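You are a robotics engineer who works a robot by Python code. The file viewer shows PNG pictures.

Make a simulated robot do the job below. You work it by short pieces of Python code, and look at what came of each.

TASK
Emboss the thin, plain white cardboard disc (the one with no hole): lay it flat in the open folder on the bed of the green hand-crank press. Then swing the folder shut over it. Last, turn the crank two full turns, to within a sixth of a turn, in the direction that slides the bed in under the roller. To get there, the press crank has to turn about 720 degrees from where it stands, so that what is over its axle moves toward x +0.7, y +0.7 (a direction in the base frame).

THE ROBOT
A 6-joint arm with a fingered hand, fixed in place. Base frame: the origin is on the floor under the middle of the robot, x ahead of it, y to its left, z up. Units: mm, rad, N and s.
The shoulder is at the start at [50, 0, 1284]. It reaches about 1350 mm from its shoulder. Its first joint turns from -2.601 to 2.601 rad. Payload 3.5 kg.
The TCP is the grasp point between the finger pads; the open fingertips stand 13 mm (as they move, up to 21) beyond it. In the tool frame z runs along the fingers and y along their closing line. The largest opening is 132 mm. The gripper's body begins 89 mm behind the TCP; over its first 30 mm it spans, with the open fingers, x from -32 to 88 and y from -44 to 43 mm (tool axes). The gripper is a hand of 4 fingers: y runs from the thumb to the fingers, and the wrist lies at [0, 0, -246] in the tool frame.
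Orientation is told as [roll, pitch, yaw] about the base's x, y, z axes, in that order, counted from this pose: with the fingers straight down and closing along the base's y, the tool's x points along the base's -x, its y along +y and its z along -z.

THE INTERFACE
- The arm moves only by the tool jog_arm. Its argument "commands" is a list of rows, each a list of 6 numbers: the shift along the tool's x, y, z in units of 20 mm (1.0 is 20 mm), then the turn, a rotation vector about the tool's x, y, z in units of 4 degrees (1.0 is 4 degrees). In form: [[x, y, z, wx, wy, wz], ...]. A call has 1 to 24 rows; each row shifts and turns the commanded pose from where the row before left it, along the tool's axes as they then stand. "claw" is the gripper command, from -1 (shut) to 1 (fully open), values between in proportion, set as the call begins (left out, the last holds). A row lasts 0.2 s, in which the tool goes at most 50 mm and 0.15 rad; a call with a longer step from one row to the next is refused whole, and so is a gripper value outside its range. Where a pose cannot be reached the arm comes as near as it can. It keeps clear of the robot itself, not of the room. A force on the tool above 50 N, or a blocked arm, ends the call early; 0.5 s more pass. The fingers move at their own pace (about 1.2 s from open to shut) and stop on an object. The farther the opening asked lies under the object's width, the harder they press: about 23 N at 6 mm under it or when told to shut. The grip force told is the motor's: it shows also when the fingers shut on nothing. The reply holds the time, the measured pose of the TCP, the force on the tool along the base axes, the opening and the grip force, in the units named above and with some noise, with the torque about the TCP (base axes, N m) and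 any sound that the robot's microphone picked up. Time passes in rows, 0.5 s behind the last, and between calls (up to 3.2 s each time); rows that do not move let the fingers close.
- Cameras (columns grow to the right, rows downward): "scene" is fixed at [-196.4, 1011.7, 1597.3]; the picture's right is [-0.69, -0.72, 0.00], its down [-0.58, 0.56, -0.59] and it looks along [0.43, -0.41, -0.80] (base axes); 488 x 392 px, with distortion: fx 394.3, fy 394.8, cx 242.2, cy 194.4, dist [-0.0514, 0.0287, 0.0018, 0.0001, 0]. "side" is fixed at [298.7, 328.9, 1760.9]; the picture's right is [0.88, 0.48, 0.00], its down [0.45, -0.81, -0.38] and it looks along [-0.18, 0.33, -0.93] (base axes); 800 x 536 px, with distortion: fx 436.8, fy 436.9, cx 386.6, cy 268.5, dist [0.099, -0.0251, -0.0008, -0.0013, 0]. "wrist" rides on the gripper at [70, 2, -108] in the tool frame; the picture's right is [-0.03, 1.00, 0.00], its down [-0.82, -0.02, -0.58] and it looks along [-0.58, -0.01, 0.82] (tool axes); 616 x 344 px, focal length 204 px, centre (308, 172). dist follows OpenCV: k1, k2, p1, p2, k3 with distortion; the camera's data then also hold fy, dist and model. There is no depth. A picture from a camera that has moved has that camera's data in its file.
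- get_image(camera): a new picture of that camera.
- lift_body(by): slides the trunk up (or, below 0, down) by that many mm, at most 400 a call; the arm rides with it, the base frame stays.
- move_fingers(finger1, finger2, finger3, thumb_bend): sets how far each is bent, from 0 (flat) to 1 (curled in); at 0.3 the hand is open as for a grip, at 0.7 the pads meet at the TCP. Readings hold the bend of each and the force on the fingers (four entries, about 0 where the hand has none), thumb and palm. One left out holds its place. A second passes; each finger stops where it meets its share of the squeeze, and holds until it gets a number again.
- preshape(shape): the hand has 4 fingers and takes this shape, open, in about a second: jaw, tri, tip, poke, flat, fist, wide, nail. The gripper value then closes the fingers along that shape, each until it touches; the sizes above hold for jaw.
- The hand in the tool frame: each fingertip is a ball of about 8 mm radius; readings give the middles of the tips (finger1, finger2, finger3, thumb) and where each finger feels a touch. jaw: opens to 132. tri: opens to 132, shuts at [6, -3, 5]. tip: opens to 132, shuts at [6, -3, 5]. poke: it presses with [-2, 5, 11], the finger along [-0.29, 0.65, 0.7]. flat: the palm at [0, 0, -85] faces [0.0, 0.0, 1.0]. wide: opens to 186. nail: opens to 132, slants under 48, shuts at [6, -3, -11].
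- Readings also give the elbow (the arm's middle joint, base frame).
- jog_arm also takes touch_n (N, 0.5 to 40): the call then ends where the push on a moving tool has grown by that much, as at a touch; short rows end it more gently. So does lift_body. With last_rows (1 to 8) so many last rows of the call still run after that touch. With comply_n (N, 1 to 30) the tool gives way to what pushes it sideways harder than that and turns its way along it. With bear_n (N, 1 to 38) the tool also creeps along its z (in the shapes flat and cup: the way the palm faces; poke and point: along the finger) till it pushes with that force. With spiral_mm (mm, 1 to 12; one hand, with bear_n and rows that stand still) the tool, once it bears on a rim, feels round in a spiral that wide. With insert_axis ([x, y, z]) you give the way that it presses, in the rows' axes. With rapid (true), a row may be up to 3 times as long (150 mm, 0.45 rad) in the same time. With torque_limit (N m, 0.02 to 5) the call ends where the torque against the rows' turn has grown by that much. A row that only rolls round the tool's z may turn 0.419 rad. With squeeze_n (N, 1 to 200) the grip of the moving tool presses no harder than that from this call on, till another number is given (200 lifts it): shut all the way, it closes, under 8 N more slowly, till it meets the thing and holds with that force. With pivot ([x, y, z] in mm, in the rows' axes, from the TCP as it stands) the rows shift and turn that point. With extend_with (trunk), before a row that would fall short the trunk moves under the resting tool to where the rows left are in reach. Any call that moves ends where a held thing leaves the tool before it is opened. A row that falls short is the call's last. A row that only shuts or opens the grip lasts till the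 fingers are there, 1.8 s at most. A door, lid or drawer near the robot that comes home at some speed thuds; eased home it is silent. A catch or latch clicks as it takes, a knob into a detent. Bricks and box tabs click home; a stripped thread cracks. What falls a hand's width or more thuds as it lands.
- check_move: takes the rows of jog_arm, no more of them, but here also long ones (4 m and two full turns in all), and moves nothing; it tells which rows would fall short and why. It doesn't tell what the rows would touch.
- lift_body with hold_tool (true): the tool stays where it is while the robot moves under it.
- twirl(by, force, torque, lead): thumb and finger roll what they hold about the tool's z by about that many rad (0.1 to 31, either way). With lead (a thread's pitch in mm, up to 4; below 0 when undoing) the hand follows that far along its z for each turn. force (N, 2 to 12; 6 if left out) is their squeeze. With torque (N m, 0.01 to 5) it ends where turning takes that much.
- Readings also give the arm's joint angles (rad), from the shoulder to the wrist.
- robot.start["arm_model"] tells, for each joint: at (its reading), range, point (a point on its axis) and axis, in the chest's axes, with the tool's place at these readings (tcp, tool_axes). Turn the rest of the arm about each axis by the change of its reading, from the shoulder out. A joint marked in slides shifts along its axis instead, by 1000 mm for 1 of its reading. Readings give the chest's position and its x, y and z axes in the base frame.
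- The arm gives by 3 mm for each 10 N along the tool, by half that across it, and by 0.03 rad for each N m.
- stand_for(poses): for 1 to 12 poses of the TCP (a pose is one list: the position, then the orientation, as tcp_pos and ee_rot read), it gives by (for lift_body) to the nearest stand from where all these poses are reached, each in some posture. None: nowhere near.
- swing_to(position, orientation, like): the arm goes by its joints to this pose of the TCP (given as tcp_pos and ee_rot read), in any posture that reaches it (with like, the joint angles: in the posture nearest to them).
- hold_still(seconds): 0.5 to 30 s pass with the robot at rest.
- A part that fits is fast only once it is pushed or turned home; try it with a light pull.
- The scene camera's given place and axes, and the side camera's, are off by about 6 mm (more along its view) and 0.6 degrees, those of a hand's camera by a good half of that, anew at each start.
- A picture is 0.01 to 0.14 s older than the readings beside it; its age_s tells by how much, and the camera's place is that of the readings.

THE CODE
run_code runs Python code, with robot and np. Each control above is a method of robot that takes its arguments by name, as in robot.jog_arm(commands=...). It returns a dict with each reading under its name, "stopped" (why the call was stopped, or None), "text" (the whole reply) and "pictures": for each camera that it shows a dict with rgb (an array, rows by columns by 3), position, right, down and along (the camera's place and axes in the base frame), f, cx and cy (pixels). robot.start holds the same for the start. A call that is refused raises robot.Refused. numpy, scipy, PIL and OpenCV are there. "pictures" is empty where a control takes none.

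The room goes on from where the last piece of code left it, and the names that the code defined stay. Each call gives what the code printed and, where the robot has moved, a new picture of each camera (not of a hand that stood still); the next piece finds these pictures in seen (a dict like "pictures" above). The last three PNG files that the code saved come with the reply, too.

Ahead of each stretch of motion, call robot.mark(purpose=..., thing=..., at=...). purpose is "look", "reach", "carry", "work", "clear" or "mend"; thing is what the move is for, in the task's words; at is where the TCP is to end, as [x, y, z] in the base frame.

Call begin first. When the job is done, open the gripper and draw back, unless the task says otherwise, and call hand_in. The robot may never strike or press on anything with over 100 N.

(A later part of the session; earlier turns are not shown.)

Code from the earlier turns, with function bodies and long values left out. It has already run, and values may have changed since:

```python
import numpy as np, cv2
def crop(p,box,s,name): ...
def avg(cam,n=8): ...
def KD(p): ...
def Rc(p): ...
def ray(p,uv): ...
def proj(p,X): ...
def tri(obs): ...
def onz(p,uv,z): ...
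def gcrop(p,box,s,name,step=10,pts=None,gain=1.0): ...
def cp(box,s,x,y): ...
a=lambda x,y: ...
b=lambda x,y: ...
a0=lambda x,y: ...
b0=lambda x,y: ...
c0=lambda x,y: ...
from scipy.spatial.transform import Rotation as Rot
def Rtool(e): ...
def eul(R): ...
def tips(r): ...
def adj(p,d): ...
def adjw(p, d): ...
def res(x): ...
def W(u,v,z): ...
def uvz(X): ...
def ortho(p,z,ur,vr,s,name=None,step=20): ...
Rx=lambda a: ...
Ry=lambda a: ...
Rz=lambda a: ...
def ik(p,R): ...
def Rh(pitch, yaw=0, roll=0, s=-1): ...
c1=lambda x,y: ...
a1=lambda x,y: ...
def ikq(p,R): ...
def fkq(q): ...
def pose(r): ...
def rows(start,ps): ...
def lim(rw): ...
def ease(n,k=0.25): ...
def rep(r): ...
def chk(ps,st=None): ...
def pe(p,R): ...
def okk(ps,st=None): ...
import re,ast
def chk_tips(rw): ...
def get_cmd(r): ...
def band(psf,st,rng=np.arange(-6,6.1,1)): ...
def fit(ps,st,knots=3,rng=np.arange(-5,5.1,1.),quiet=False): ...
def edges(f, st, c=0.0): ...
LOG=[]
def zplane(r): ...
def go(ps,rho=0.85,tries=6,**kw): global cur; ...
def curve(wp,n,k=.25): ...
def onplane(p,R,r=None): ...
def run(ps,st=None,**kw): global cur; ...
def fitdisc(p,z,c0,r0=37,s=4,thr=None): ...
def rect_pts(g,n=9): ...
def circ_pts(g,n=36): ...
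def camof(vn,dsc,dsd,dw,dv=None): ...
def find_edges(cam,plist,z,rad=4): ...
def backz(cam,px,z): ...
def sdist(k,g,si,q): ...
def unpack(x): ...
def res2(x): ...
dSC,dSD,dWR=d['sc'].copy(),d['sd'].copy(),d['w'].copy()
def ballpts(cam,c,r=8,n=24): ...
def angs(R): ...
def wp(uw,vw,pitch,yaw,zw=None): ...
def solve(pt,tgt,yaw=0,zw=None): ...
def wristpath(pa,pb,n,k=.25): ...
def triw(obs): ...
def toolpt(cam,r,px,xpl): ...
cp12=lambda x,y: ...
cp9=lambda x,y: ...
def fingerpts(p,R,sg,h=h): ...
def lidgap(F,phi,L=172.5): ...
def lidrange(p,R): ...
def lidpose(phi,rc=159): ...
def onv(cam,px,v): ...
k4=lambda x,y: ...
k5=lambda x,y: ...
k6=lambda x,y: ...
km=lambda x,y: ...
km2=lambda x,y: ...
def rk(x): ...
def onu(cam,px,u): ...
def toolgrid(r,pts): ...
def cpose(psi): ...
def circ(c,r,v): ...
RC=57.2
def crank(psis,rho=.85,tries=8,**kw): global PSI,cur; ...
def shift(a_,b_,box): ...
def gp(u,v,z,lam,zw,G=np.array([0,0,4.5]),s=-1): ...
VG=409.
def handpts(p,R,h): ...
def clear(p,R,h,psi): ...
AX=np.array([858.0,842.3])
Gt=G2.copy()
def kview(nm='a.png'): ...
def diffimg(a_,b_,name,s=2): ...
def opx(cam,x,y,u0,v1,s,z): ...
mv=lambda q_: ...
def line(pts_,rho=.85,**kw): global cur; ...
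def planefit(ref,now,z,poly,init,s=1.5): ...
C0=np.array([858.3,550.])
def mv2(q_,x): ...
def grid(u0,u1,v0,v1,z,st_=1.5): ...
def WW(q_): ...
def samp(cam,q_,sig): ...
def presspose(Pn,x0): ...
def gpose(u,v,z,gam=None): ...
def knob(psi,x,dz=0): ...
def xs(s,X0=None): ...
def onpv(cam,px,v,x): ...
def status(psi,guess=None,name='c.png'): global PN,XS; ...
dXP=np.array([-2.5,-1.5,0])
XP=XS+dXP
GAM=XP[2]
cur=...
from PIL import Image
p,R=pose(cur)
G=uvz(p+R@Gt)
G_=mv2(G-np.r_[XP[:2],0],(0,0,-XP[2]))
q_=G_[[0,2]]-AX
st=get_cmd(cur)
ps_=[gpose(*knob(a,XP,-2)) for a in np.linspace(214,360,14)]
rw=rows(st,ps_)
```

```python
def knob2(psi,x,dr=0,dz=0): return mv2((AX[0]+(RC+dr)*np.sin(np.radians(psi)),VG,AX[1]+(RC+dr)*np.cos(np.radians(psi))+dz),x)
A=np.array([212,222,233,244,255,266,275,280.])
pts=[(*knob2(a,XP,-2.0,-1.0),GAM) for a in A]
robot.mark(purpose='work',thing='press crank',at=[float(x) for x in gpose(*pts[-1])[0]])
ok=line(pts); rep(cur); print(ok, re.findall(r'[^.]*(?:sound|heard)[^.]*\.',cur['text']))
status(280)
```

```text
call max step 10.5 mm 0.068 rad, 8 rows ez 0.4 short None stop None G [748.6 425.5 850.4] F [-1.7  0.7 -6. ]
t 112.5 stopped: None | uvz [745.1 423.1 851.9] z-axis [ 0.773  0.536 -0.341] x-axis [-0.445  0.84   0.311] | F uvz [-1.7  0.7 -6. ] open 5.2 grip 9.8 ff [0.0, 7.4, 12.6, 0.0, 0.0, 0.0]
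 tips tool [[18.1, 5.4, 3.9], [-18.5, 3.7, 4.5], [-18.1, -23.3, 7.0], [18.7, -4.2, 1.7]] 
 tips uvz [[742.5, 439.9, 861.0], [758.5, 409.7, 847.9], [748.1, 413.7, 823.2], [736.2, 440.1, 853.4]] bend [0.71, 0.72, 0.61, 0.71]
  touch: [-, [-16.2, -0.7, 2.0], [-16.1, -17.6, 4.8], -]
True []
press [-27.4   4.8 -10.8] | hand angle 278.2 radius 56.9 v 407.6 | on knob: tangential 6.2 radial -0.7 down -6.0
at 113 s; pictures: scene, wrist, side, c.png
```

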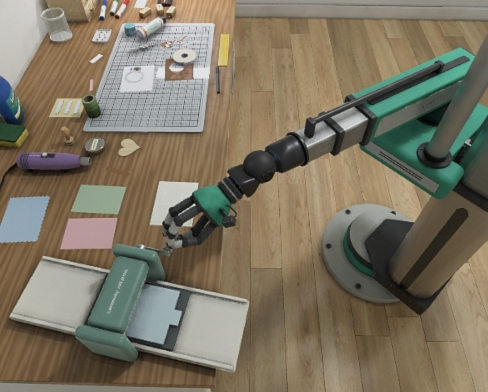

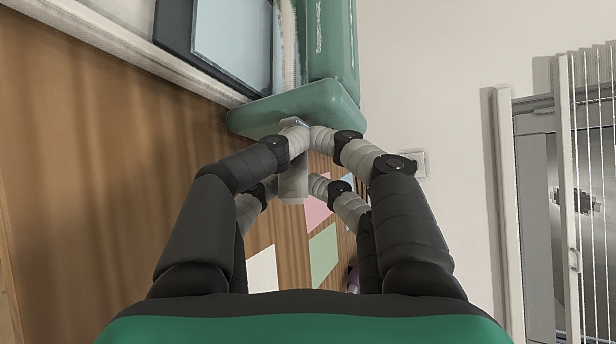

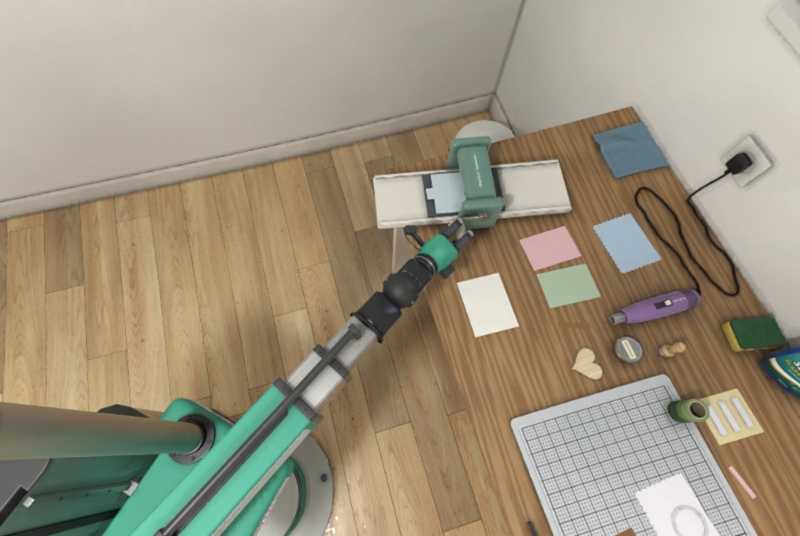

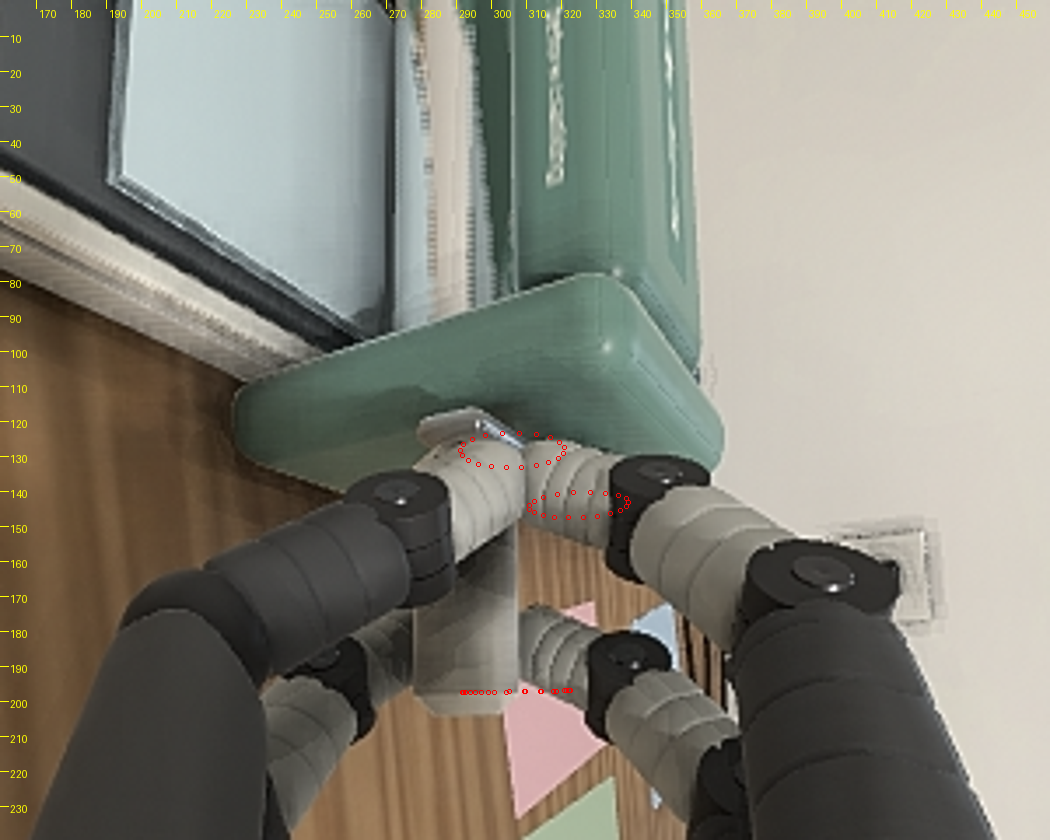

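```python
A=np.array([289,300,311,322,333,344,354,361,365.])
DR=[-3,-3.5,-3.5,-3.5,-3.5,-3.5,-3.5,-3.5,-3.5]
pts=[(*knob2(a,XP,d,-0.5),GAM) for a,d in zip(A,DR)]
robot.mark(purpose='work',thing='press crank',at=[float(x) for x in gpose(*pts[-1])[0]])
ok=line(pts); rep(cur); print(ok); print(cur['text'][:700])
status(360)
```

```text
call max step 10.2 mm 0.054 rad, 9 rows ez 0.8 short None stop stopped in row 9: the held thing left the tool; the commanded pose is now the measured one G [794.1 414.6 901.1] F [-10.4   3.7  18.1]
t 115.1 stopped: stopped in row 9: the held thing left the tool; the commanded pose is now the measured one | uvz [790.3 412.2 901.8] z-axis [ 0.833  0.531 -0.153] x-axis [-0.507  0.845  0.171] | F uvz [-10.4   3.7  18.1] open 0.0 grip 9.8 ff [0.0, 0.0, 0.0, 0.0, 32.9, 0.0]
 tips tool [[17.9, 12.4, 7.2], [-17.6, -2.3, -0.4], [-17.7, -11.6, 5.4], [20.2, 6.0, -2.1]] 
 tips uvz [[790.0, 430.3, 915.8], [798.4, 397.2, 896.6], [801.3, 400.8, 886.7], [779.7, 427.7, 911.4]] bend [0.67, 0.75, 0.68, 0.78]
  touch: [-, -, -, [17.1, -1.6, -3.1]]
False
clock: 115.1
tcp_pos: [267.4, 850.3, 901.8]
ee_rot: [1.415, 0.172, -0.245]
force: [-10.0, -4.7, 18.1]
wrist_torque: [-0.08, 0.35, 0.04]
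opening: 0.0
gripper_force: 9.8
shape: jaw
bend: [0.67, 0.75, 0.68, 0.78]
finger forces: [0.0, 0.0, 0.0, 0.0, 32.9, 0.0]
fingertips: [[17.9, 12.4, 7.2], [-17.6, -2.3, -0.4], [-17.7, -11.6, 5.4], [20.2, 6.0, -2.1]]
touch: [-, -, -, [17.1, -1.6, -3.1]]
joint angles: [-1.307, 0.0, 0.079, 0.079, 0.283, -0.161, -0.11]
elbow: [189.3, 518.5, 938.0]
joints allow a turn about the tool's z of: [3.142, -2.967]
trunk travel left (down, up): [-603.0, 367.0]
chest position: [-0.8, -1.1, 937.3]
chest axes: [[1.0, 0.0, 0.0011], [0.0, 1.0, 0.0017], [-0.0011, -0.0017, 1.0]]
s
press [-24.8   2.1  -9.2] | hand angle 344.2 radius 61.1 v 407.9 | on knob: tangential 10.9 radial -18.1 down 18.1
at 115 s; pictures: scene, wrist, side, c.png
```

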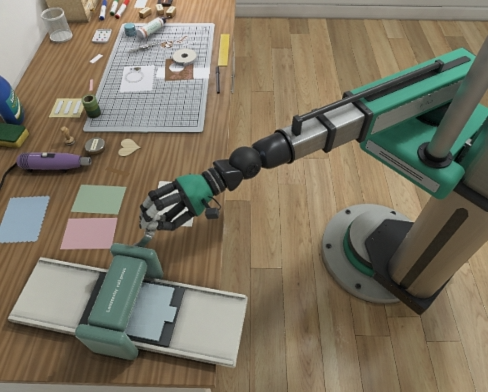

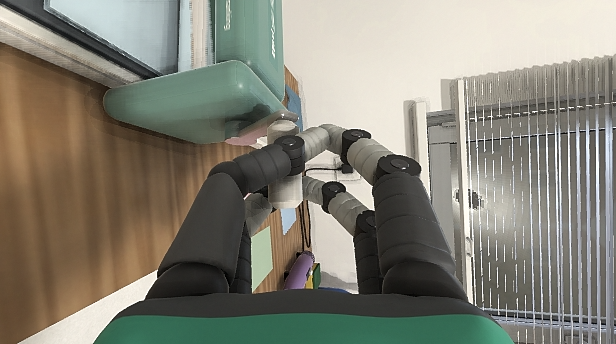

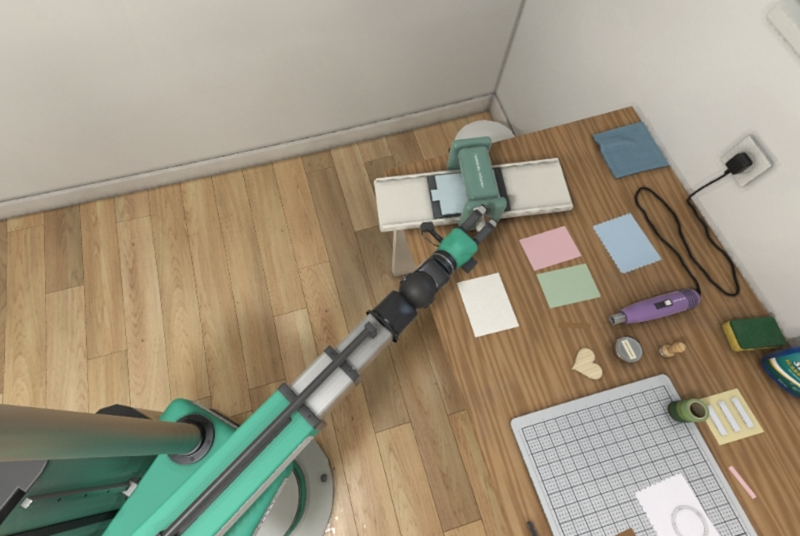

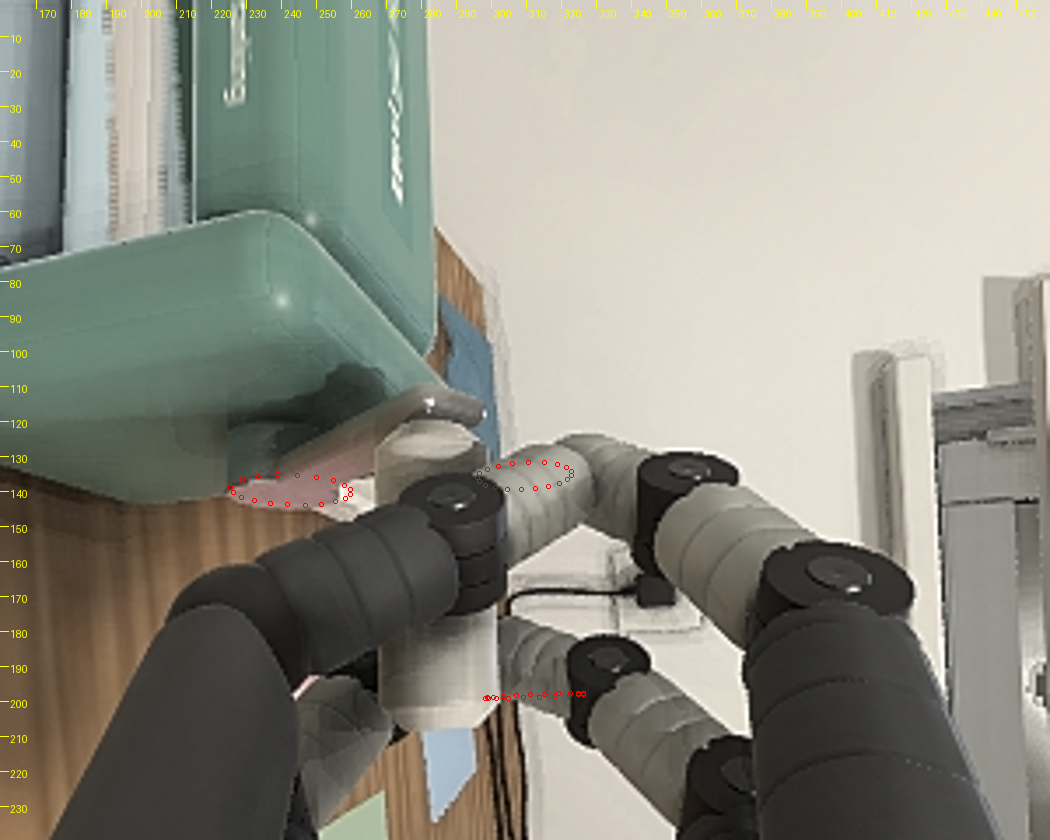

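```python
print(cur['text'][700:])
w_=adjw(PN['wrist'],dWR)
def drawk(psi,x,pic,box,s,name):
    k_=AX+RC*np.array([np.sin(np.radians(psi)),np.cos(np.radians(psi))])
    pts_=uvz(np.array(circ(k_,10.5,381)+circ(k_,10.5,432)+circ(AX,13.8,434.8)))
    gcrop(pic,box,s,name,pts=proj(pic,WW(mv2(pts_,x))))
drawk(330,XS,w_,(190,60,400,240),5,'c.png')
drawk(330,XS,adj(PN['side'],dSD),(400,130,580,270),6,'a.png')
drawk(330,XS,adj(PN['scene'],dSC),(50,170,230,370),5.5,'b.png')
```

```text
topped in row 9: the held thing left the tool; the commanded pose is now the measured one
at 115 s; pictures: c.png, a.png, b.png
```

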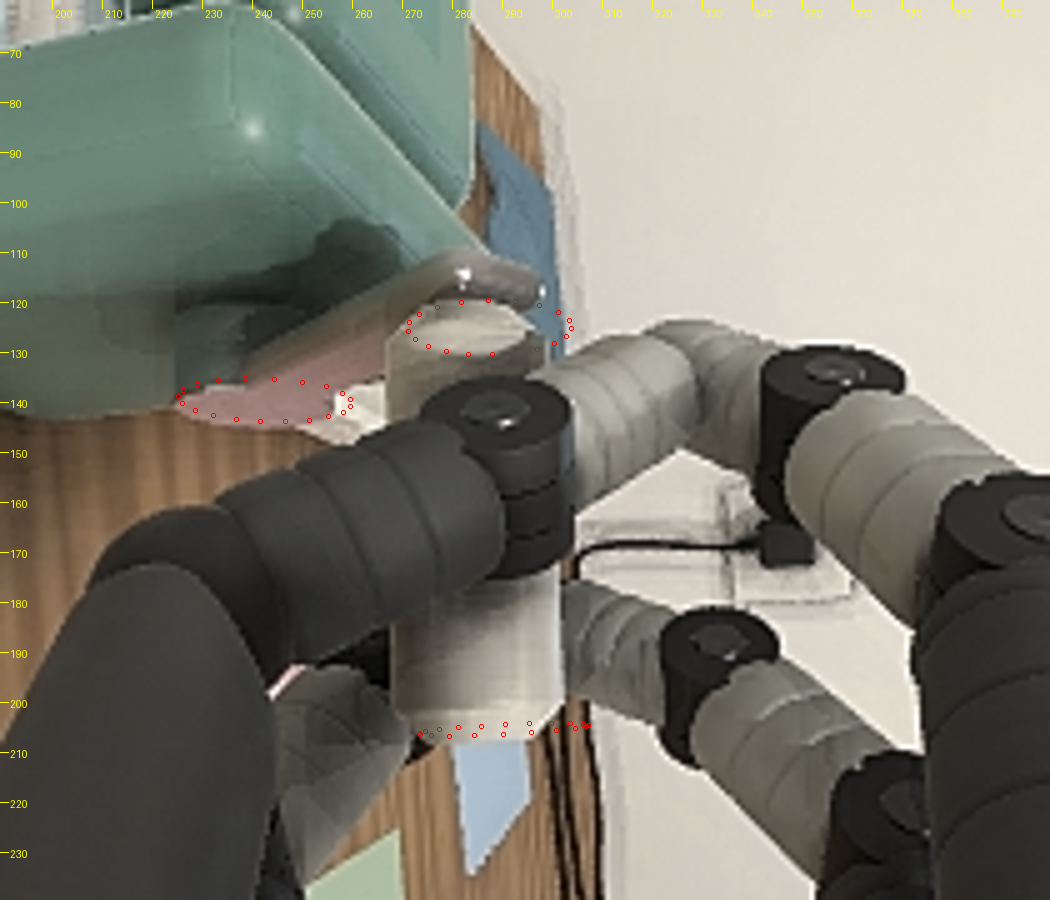

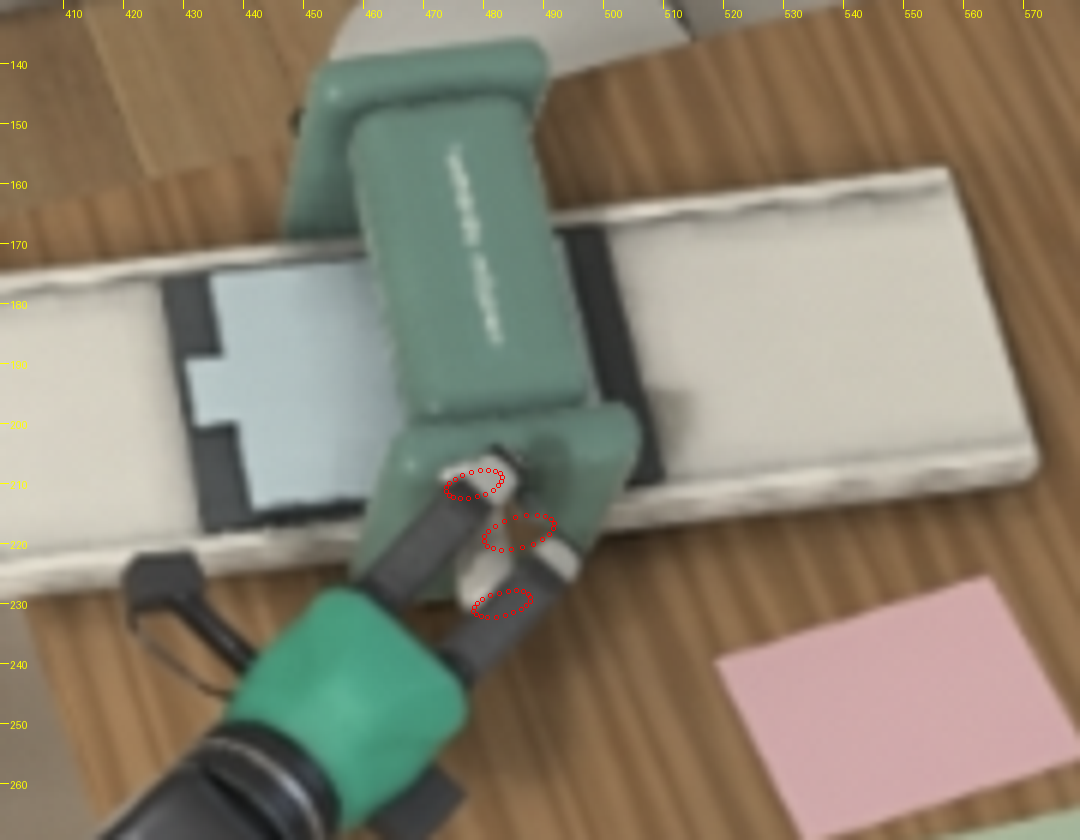

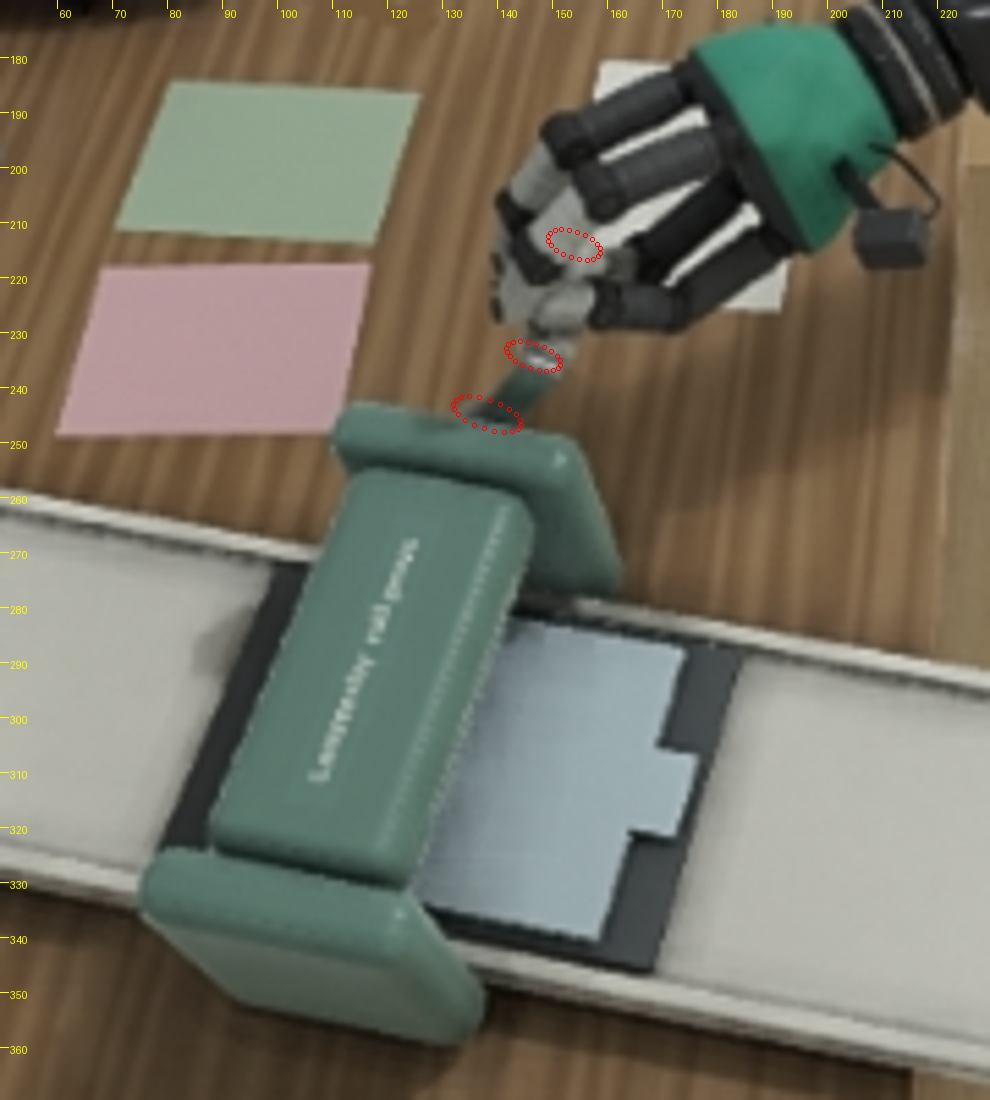

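```python
import types
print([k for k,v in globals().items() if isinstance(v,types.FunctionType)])
g=robot.get_image(camera='wrist'); print(g.keys()); print(g['text'][:600])
p,R=pose(cur)
for ps in (324,327,330):
    for x in (XS,XS+dXP):
        k0=np.array([AX[0]+RC*np.sin(np.radians(ps)),0,AX[1]+RC*np.cos(np.radians(ps))])
        ends=[R.T@(W(*mv2(k0+[0,v,0],x))-p) for v in (381,409,432)]
        print(ps,x.round(1),np.round(ends,1).tolist())
for r in LOG[-6:]:
    print(r['clock'],r['bend'],r['fingertips'],r['finger forces'])
```

```text
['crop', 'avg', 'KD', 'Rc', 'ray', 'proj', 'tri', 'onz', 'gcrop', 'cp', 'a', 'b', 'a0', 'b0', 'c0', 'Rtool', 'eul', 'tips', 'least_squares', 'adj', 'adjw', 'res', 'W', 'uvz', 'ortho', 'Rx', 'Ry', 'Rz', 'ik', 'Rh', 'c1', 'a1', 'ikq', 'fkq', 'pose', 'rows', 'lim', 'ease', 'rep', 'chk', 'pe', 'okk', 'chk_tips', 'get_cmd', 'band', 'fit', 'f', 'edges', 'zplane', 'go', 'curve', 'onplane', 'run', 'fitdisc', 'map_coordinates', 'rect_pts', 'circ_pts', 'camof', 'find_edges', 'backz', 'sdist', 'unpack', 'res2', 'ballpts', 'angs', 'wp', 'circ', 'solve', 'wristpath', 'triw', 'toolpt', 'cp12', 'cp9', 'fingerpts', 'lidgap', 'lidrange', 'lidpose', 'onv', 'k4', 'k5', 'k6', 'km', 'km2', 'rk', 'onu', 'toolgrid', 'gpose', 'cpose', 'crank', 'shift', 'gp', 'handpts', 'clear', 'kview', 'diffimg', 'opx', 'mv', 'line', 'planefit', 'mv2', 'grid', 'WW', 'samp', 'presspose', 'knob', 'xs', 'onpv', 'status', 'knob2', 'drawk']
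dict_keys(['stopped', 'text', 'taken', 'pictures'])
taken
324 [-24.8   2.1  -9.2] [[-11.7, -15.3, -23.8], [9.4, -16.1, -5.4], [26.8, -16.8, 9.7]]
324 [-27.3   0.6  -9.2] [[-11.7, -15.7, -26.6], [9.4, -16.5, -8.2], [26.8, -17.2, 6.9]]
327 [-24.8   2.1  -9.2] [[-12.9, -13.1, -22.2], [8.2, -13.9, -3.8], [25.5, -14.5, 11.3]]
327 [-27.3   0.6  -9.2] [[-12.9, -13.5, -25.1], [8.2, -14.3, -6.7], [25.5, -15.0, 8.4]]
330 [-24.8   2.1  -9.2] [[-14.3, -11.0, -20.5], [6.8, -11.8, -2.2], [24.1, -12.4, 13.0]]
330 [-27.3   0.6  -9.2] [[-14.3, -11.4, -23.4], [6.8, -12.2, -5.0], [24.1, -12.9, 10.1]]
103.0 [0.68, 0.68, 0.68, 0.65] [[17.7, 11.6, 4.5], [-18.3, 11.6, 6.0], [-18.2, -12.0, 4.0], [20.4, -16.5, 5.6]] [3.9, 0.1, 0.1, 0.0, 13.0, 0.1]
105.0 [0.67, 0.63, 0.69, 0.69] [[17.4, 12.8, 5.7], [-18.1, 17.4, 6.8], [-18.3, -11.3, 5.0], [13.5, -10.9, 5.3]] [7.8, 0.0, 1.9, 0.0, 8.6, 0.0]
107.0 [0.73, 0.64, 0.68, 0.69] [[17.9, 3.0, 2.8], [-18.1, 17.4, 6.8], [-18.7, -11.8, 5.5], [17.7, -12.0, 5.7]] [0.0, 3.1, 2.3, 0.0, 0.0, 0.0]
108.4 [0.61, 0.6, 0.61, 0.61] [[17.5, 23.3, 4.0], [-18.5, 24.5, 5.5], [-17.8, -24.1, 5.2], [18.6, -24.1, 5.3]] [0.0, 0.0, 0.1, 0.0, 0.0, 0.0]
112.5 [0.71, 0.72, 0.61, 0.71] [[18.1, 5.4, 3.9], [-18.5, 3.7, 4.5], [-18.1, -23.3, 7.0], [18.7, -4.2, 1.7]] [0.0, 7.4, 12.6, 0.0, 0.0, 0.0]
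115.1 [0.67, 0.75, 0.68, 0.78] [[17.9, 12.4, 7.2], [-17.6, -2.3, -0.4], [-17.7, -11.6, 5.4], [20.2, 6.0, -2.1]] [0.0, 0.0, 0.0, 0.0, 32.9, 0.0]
at 115 s; pictures: none, as the robot has not moved
```

```python
st=get_cmd(cur); p,R=pose(cur)
print('cmd',uvz(st[0]).round(1),'meas',uvz(p).round(1),Rot.from_matrix(R@st[1].T).as_rotvec().round(4))
print('wrist z cmd',(st[0]-246.3*st[1][:,2])[2],'zplane',zplane(cur))
def topress(q,x): return mv2(np.array(q,float)-np.r_[x[:2],0],(0,0,-x[2]))
for t in cur['fingertips']: print(topress(uvz(p+R@np.array(t)),XS+dXP).round(1))
w2=adjw(avg('wrist',3),dWR); drawk(327,XS+dXP,w2,(190,60,400,240),5,'c.png')
```

```text
cmd [795.4 412.9 898.4] meas [790.3 412.2 901.8] [0.0084 0.0078 0.0002]
wrist z cmd 937.592478731045 zplane 937.0
[837.  424.7 915.8]
[850.6 393.4 896.6]
[852.8 397.4 886.7]
[827.2 420.5 911.4]
at 115 s; pictures: scene, wrist, side, c.png
```

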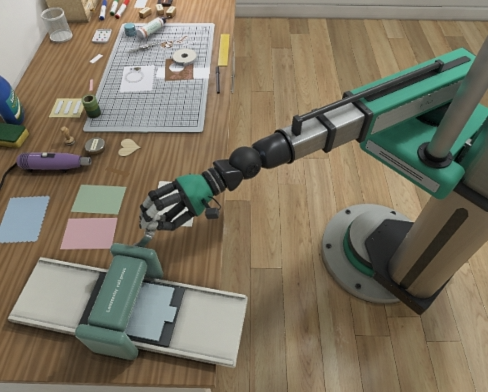

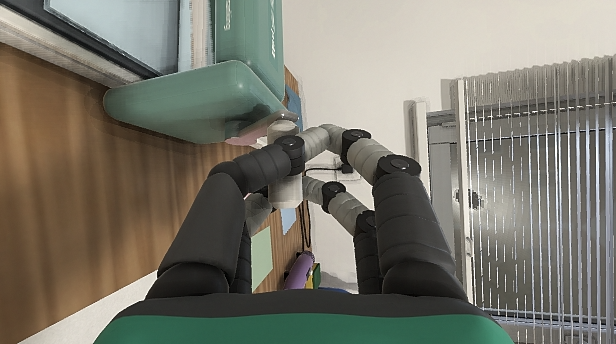

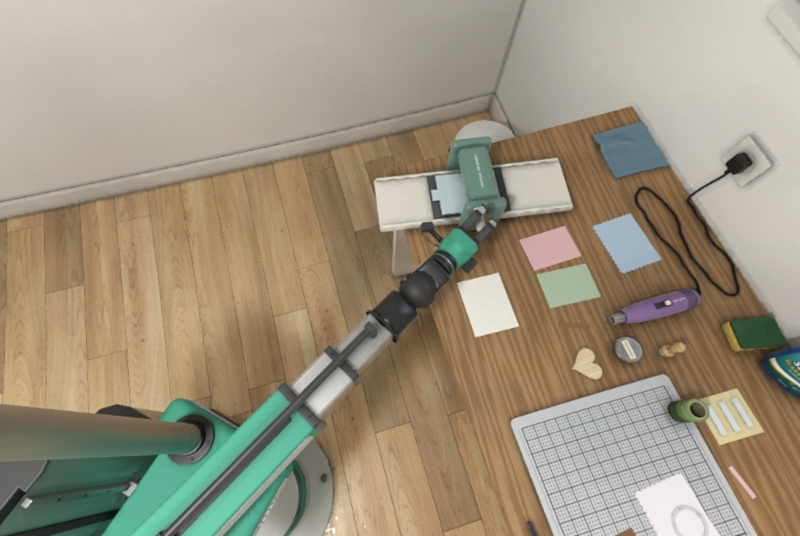

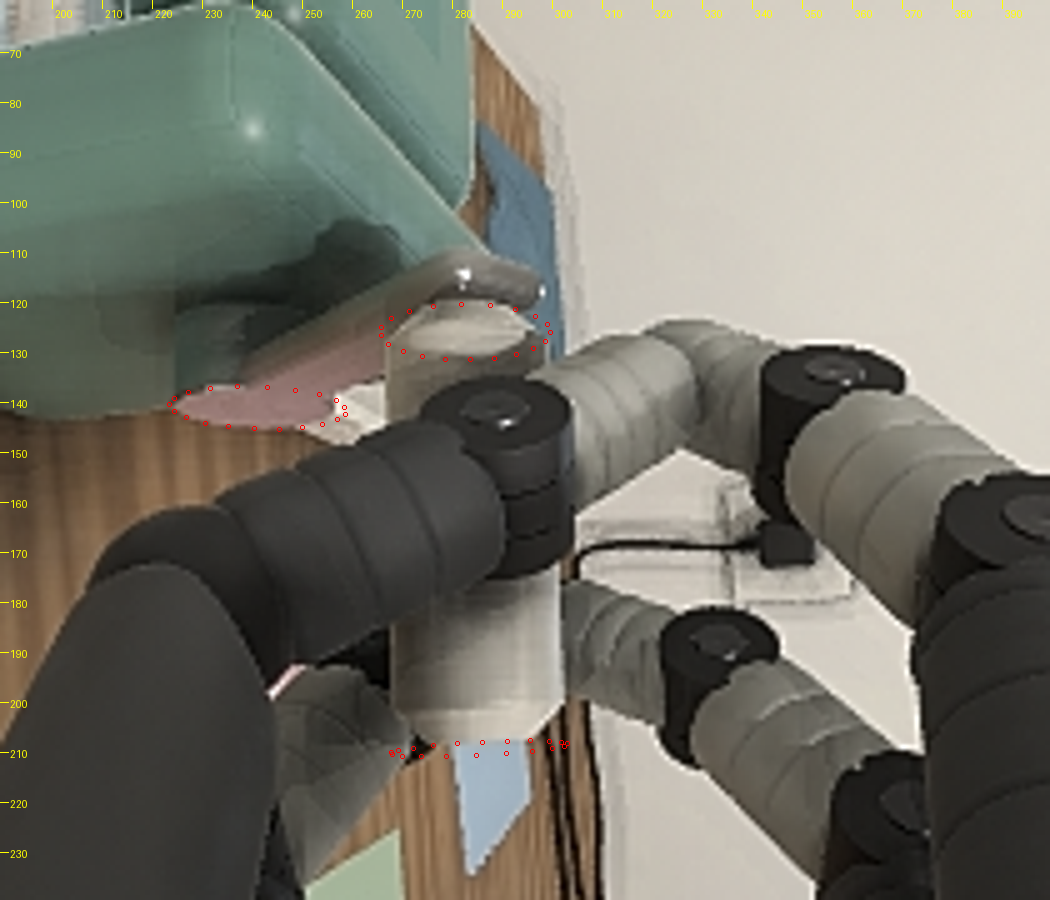

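```python
robot.mark(purpose='mend',thing='press crank',at=[float(x) for x in cur['tcp_pos']])
cur=robot.move_fingers(finger1=0.45,finger2=0.45,finger3=0.45,thumb_bend=0.78); LOG.append(cur); rep(cur)
status(327,XS)
drawk(327,XS+dXP,adjw(PN['wrist'],dWR),(190,60,400,240),5,'c.png')
st=get_cmd(cur); p,R=pose(cur); print('cmd',uvz(st[0]).round(1),'meas',uvz(p).round(1))
```

```text
t 116.4 stopped: None | uvz [791.5 411.7 900.4] z-axis [ 0.834  0.53  -0.152] x-axis [-0.507  0.846  0.165] | F uvz [-8.3 -1.3  7. ] open 7.2 grip 5.8 ff [0.0, 0.0, 0.1, 0.0, 11.3, 0.0]
 tips tool [[17.9, 26.6, 6.8], [-18.0, 15.2, 5.9], [-17.6, -29.1, 7.2], [20.2, 9.2, -5.7]] 
 tips uvz [[793.9, 428.8, 928.2], [808.9, 398.7, 911.3], [800.2, 402.4, 868.0], [778.5, 425.2, 913.6]] bend [0.58, 0.65, 0.57, 0.84]
  touch: [-, -, -, [14.7, -5.9, -5.2]]
press [-24.8   2.1  -9.2] | hand angle 345.0 radius 59.5 v 407.6 | on knob: tangential 2.9 radial -10.2 down 7.0
cmd [795.7 412.9 899.1] meas [791.5 411.7 900.4]
at 116 s; pictures: scene, wrist, side, c.png
```

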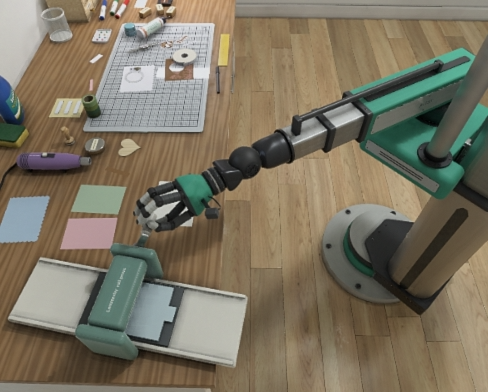

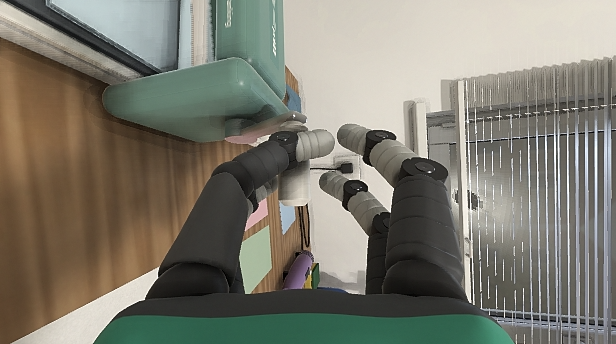

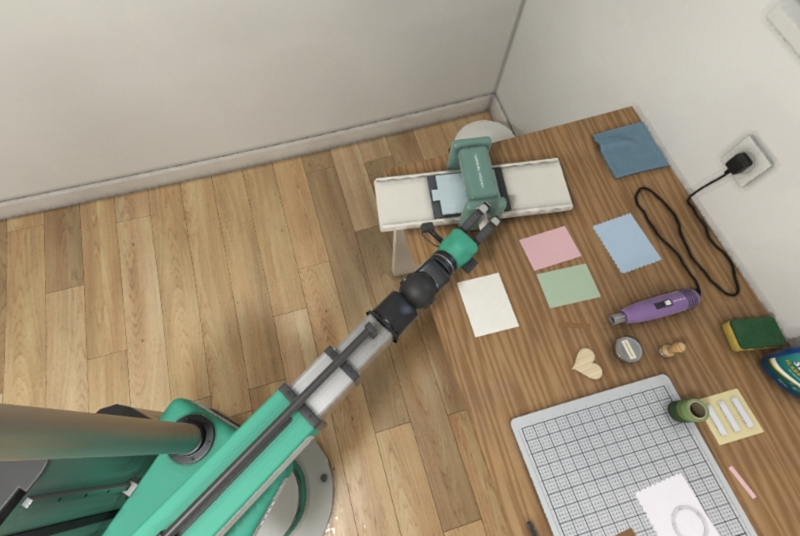

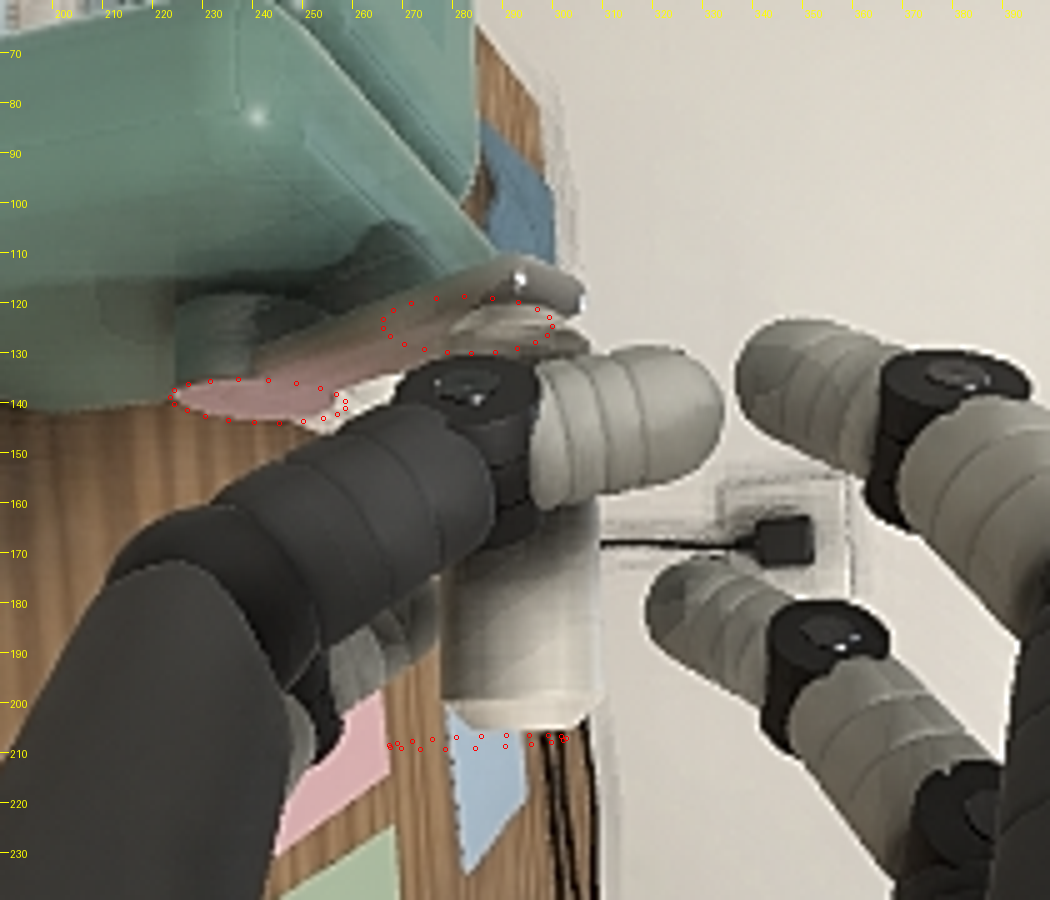

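```python
XP=XS+dXP
drawk(336,XP,adjw(PN['wrist'],dWR),(190,60,400,240),5,'b.png')
st=get_cmd(cur); G0=uvz(st[0]+st[1]@Gt)
pts=[]
for a in (341,346.5,352,357,361):
    d=knob2(a,XP)-knob2(336,XP); d[2]+=10.5*np.radians(a-336)*.7+1.0
    pts.append((*(G0+d),GAM)); print(np.round(pts[-1],1),{k:float(v) for k,v in ik(*gpose(*pts[-1])).items()})
rw=rows(st,[gpose(*q) for q in pts]); print(lim(rw),np.round(rw,2))
robot.mark(purpose='work',thing='press crank',at=[float(x) for x in gpose(*pts[-1])[0]])
ok=line(pts,touch_n=9); rep(cur); print(ok)
status(360,XS); XP=XS+dXP
drawk(360,XP,adjw(PN['wrist'],dWR),(190,60,400,240),5,'c.png')
```

```text
[804.  414.5 901.8 -10.8] {'az': 74.8, 'r': 642.4, 'z': 937.1, 'j4': 13.5, 'j5': -8.3, 'j6': -6.3}
[809.2 413.7 904.1 -10.8] {'az': 74.5, 'r': 646.2, 'z': 937.1, 'j4': 15.8, 'j5': -7.9, 'j6': -9.1}
[814.5 412.8 905.8 -10.8] {'az': 74.2, 'r': 650.2, 'z': 937.1, 'j4': 18.3, 'j5': -7.6, 'j6': -12.0}
[819.4 412.1 906.9 -10.8] {'az': 74.0, 'r': 653.9, 'z': 937.1, 'j4': 20.7, 'j5': -7.4, 'j6': -14.6}
[823.4 411.4 907.5 -10.8] {'az': 73.8, 'r': 657.0, 'z': 937.1, 'j4': 22.5, 'j5': -7.3, 'j6': -16.5}
max step 5.7 mm 0.041 rad, 5 rows [[-0.12  0.22  0.14 -0.29 -0.12 -0.5 ]
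 [-0.15  0.16  0.18 -0.13 -0.   -0.12]
 [-0.16  0.13  0.19 -0.1   0.   -0.09]
 [-0.15  0.1   0.18 -0.06 -0.   -0.06]
 [-0.12  0.06  0.15 -0.03 -0.   -0.03]]
  call max step 6.4 mm 0.041 rad, 5 rows ez 1.2 short None stop None G [820.9 410.9 910.3] F [-4.1  2.1  7.5]
t 118.1 stopped: None | uvz [817.1 408.6 910.8] z-axis [ 0.845  0.522 -0.115] x-axis [-0.511  0.852  0.111] | F uvz [-4.1  2.1  7.5] open 23.2 grip 4.2 ff [0.0, 0.0, 0.0, 0.0, 8.3, 0.0]
 tips tool [[18.2, 48.3, 5.1], [-17.7, 40.8, 7.0], [-17.7, -48.6, 4.2], [19.1, 14.9, -11.0]] 
 tips uvz [[819.7, 425.1, 959.9], [838.5, 395.7, 948.3], [822.2, 397.4, 860.4], [800.4, 418.6, 928.9]] bend [0.45, 0.5, 0.45, 0.84]
  touch: [-, -, -, [14.2, -10.9, -18.3]]
True
press [-24.8   2.   -9.2] | hand angle 8.7 radius 68.8 v 408.7 | on knob: tangential 4.4 radial -7.5 down 7.5
at 119 s; pictures: scene, wrist, side, b.png, c.png
```

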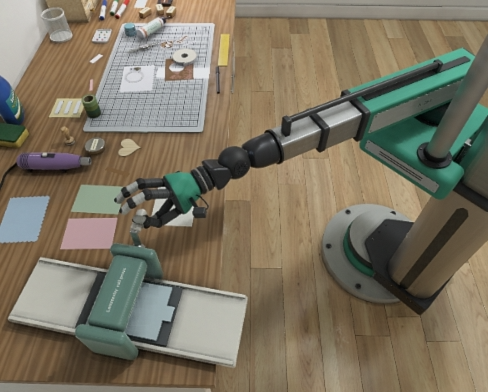

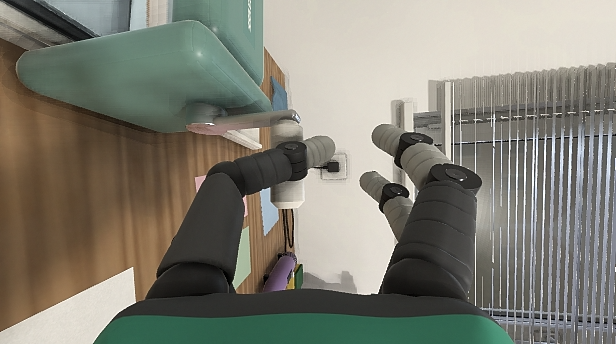

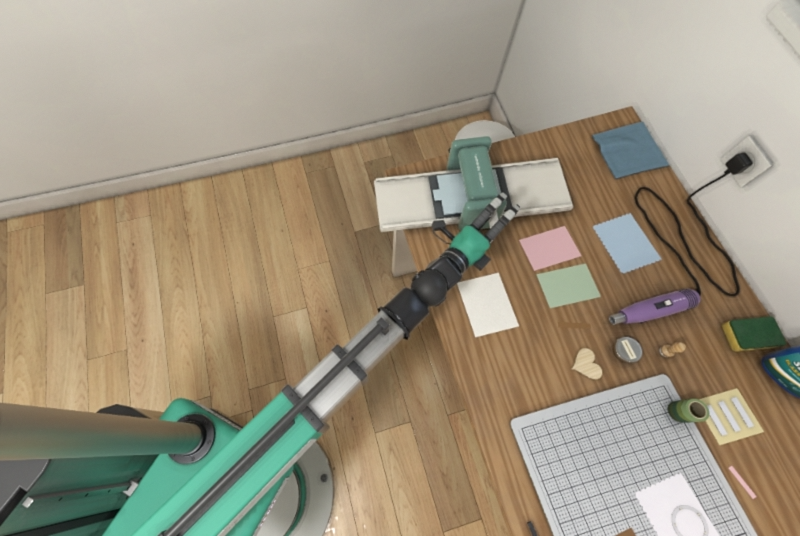

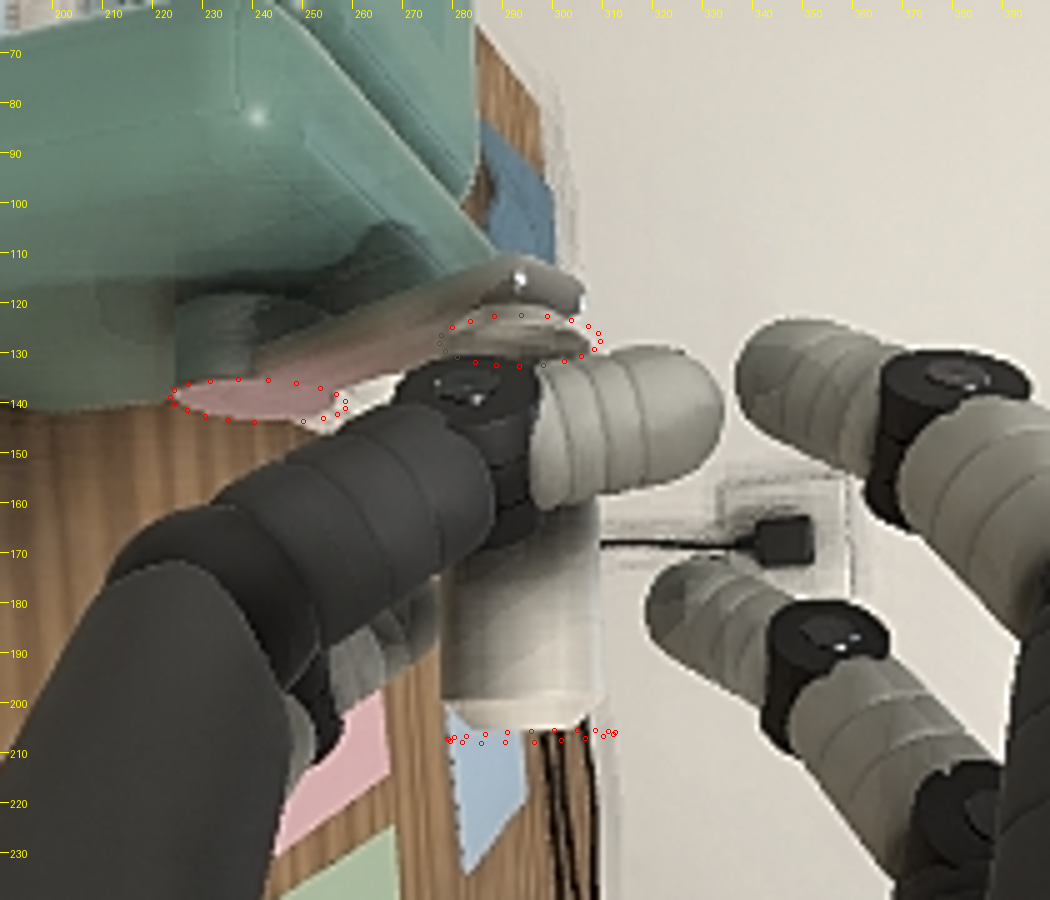

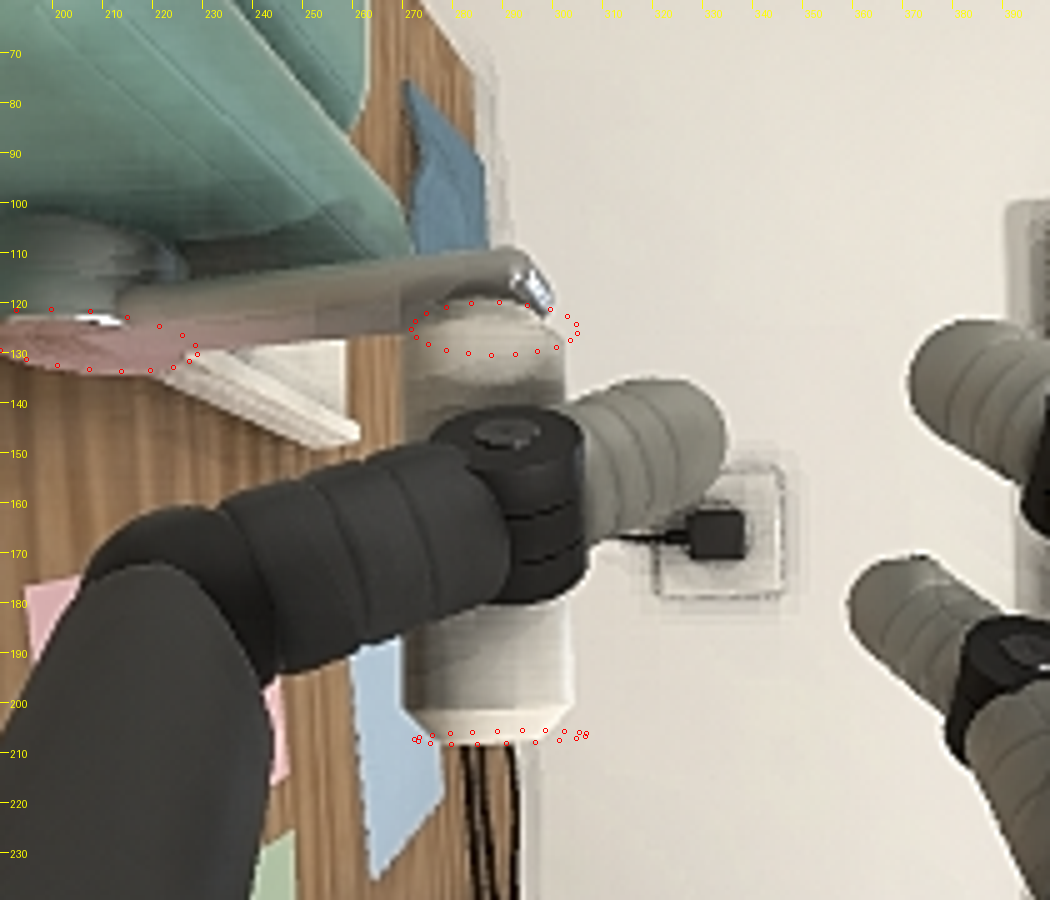

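```python
st=get_cmd(cur); G0=uvz(st[0]+st[1]@Gt)
d=np.array([-.88,-.475,0.])
p1=[(*(G0+d*s_+[0,0,z_]),GAM) for s_,z_ in ((7,2),(22,3),(45,3))]
p2=[(*(G0+d*s_+[0,0,3]),GAM) for s_ in (70,95,118,135,146,150)]
rw=rows(st,[gpose(*q) for q in p1+p2]); print(lim(rw)); t_=robot.check_move(commands=rw)['text']; print(t_[:200])
print({k:float(v) for k,v in ik(*gpose(*p2[-1])).items()})
if t_.startswith('every row is in reach'):
    robot.mark(purpose='clear',thing='press crank',at=[float(x) for x in gpose(*p2[-1])[0]])
    ok=line(p1)
    if ok and np.linalg.norm(cur['force'])<3: ok=line(p2,claw=1)
    rep(cur); print(cur['text'][-300:])
```

```text
max step 25.0 mm 0.011 rad, 9 rows
every row is in reach
fingertips at the last pose, as now bent (base frame): [[237.0, 738.0, 961.0], [271.0, 730.0, 955.0], [260.0, 722.0, 860.0], [230.0, 724.0, 922.0]]
{'az': 73.9, 'r': 507.8, 'z': 936.9, 'j4': 23.3, 'j5': -6.6, 'j6': -18.0}
  call max step 23.0 mm 0.011 rad, 3 rows ez 0.1 short None stop None G [783.3 390.3 910.2] F [-0.2 -0.5  0.5]
  call max step 25.0 mm 0.001 rad, 6 rows ez 0.3 short None stop None G [690.6 342.4 910.9] F [ 0.4  0.  -0.2]
t 121.6 stopped: None | uvz [686.8 340.  911.4] z-axis [ 0.848  0.52  -0.104] x-axis [-0.512  0.854  0.095] | F uvz [ 0.4  0.  -0.2] open 132.1 grip 0.1 ff [0.0, 0.1, 0.1, 0.0, 0.0, 0.0]
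 tips tool [[17.8, 74.0, 5.3], [-17.7, 74.8, 6.1], [-17.8, -74.1, 5.9], [20.0, -74.6, 4.7]] 
 tips uvz [[692.4, 356.0, 985.8], [711.4, 326.1, 983.1], [690.7, 329.9, 835.7], [670.2, 361.6, 839.0]] bend [0.3, 0.29, 0.3, 0.3]
]]
joint angles: [-1.292, 0.0, 0.014, 0.014, 0.389, -0.113, -0.297]
elbow: [162.6, 391.9, 939.0]
joints allow a turn about the tool's z of: [3.316, -2.793]
trunk travel left (down, up): [-603.0, 367.0]
chest position: [-0.3, 0.2, 937.2]
chest axes: [[1.0, 0.0, 0.0], [0.0, 1.0, 0.0], [0.0, 0.0, 1.0]]
at 122 s; pictures: scene, wrist, side
```

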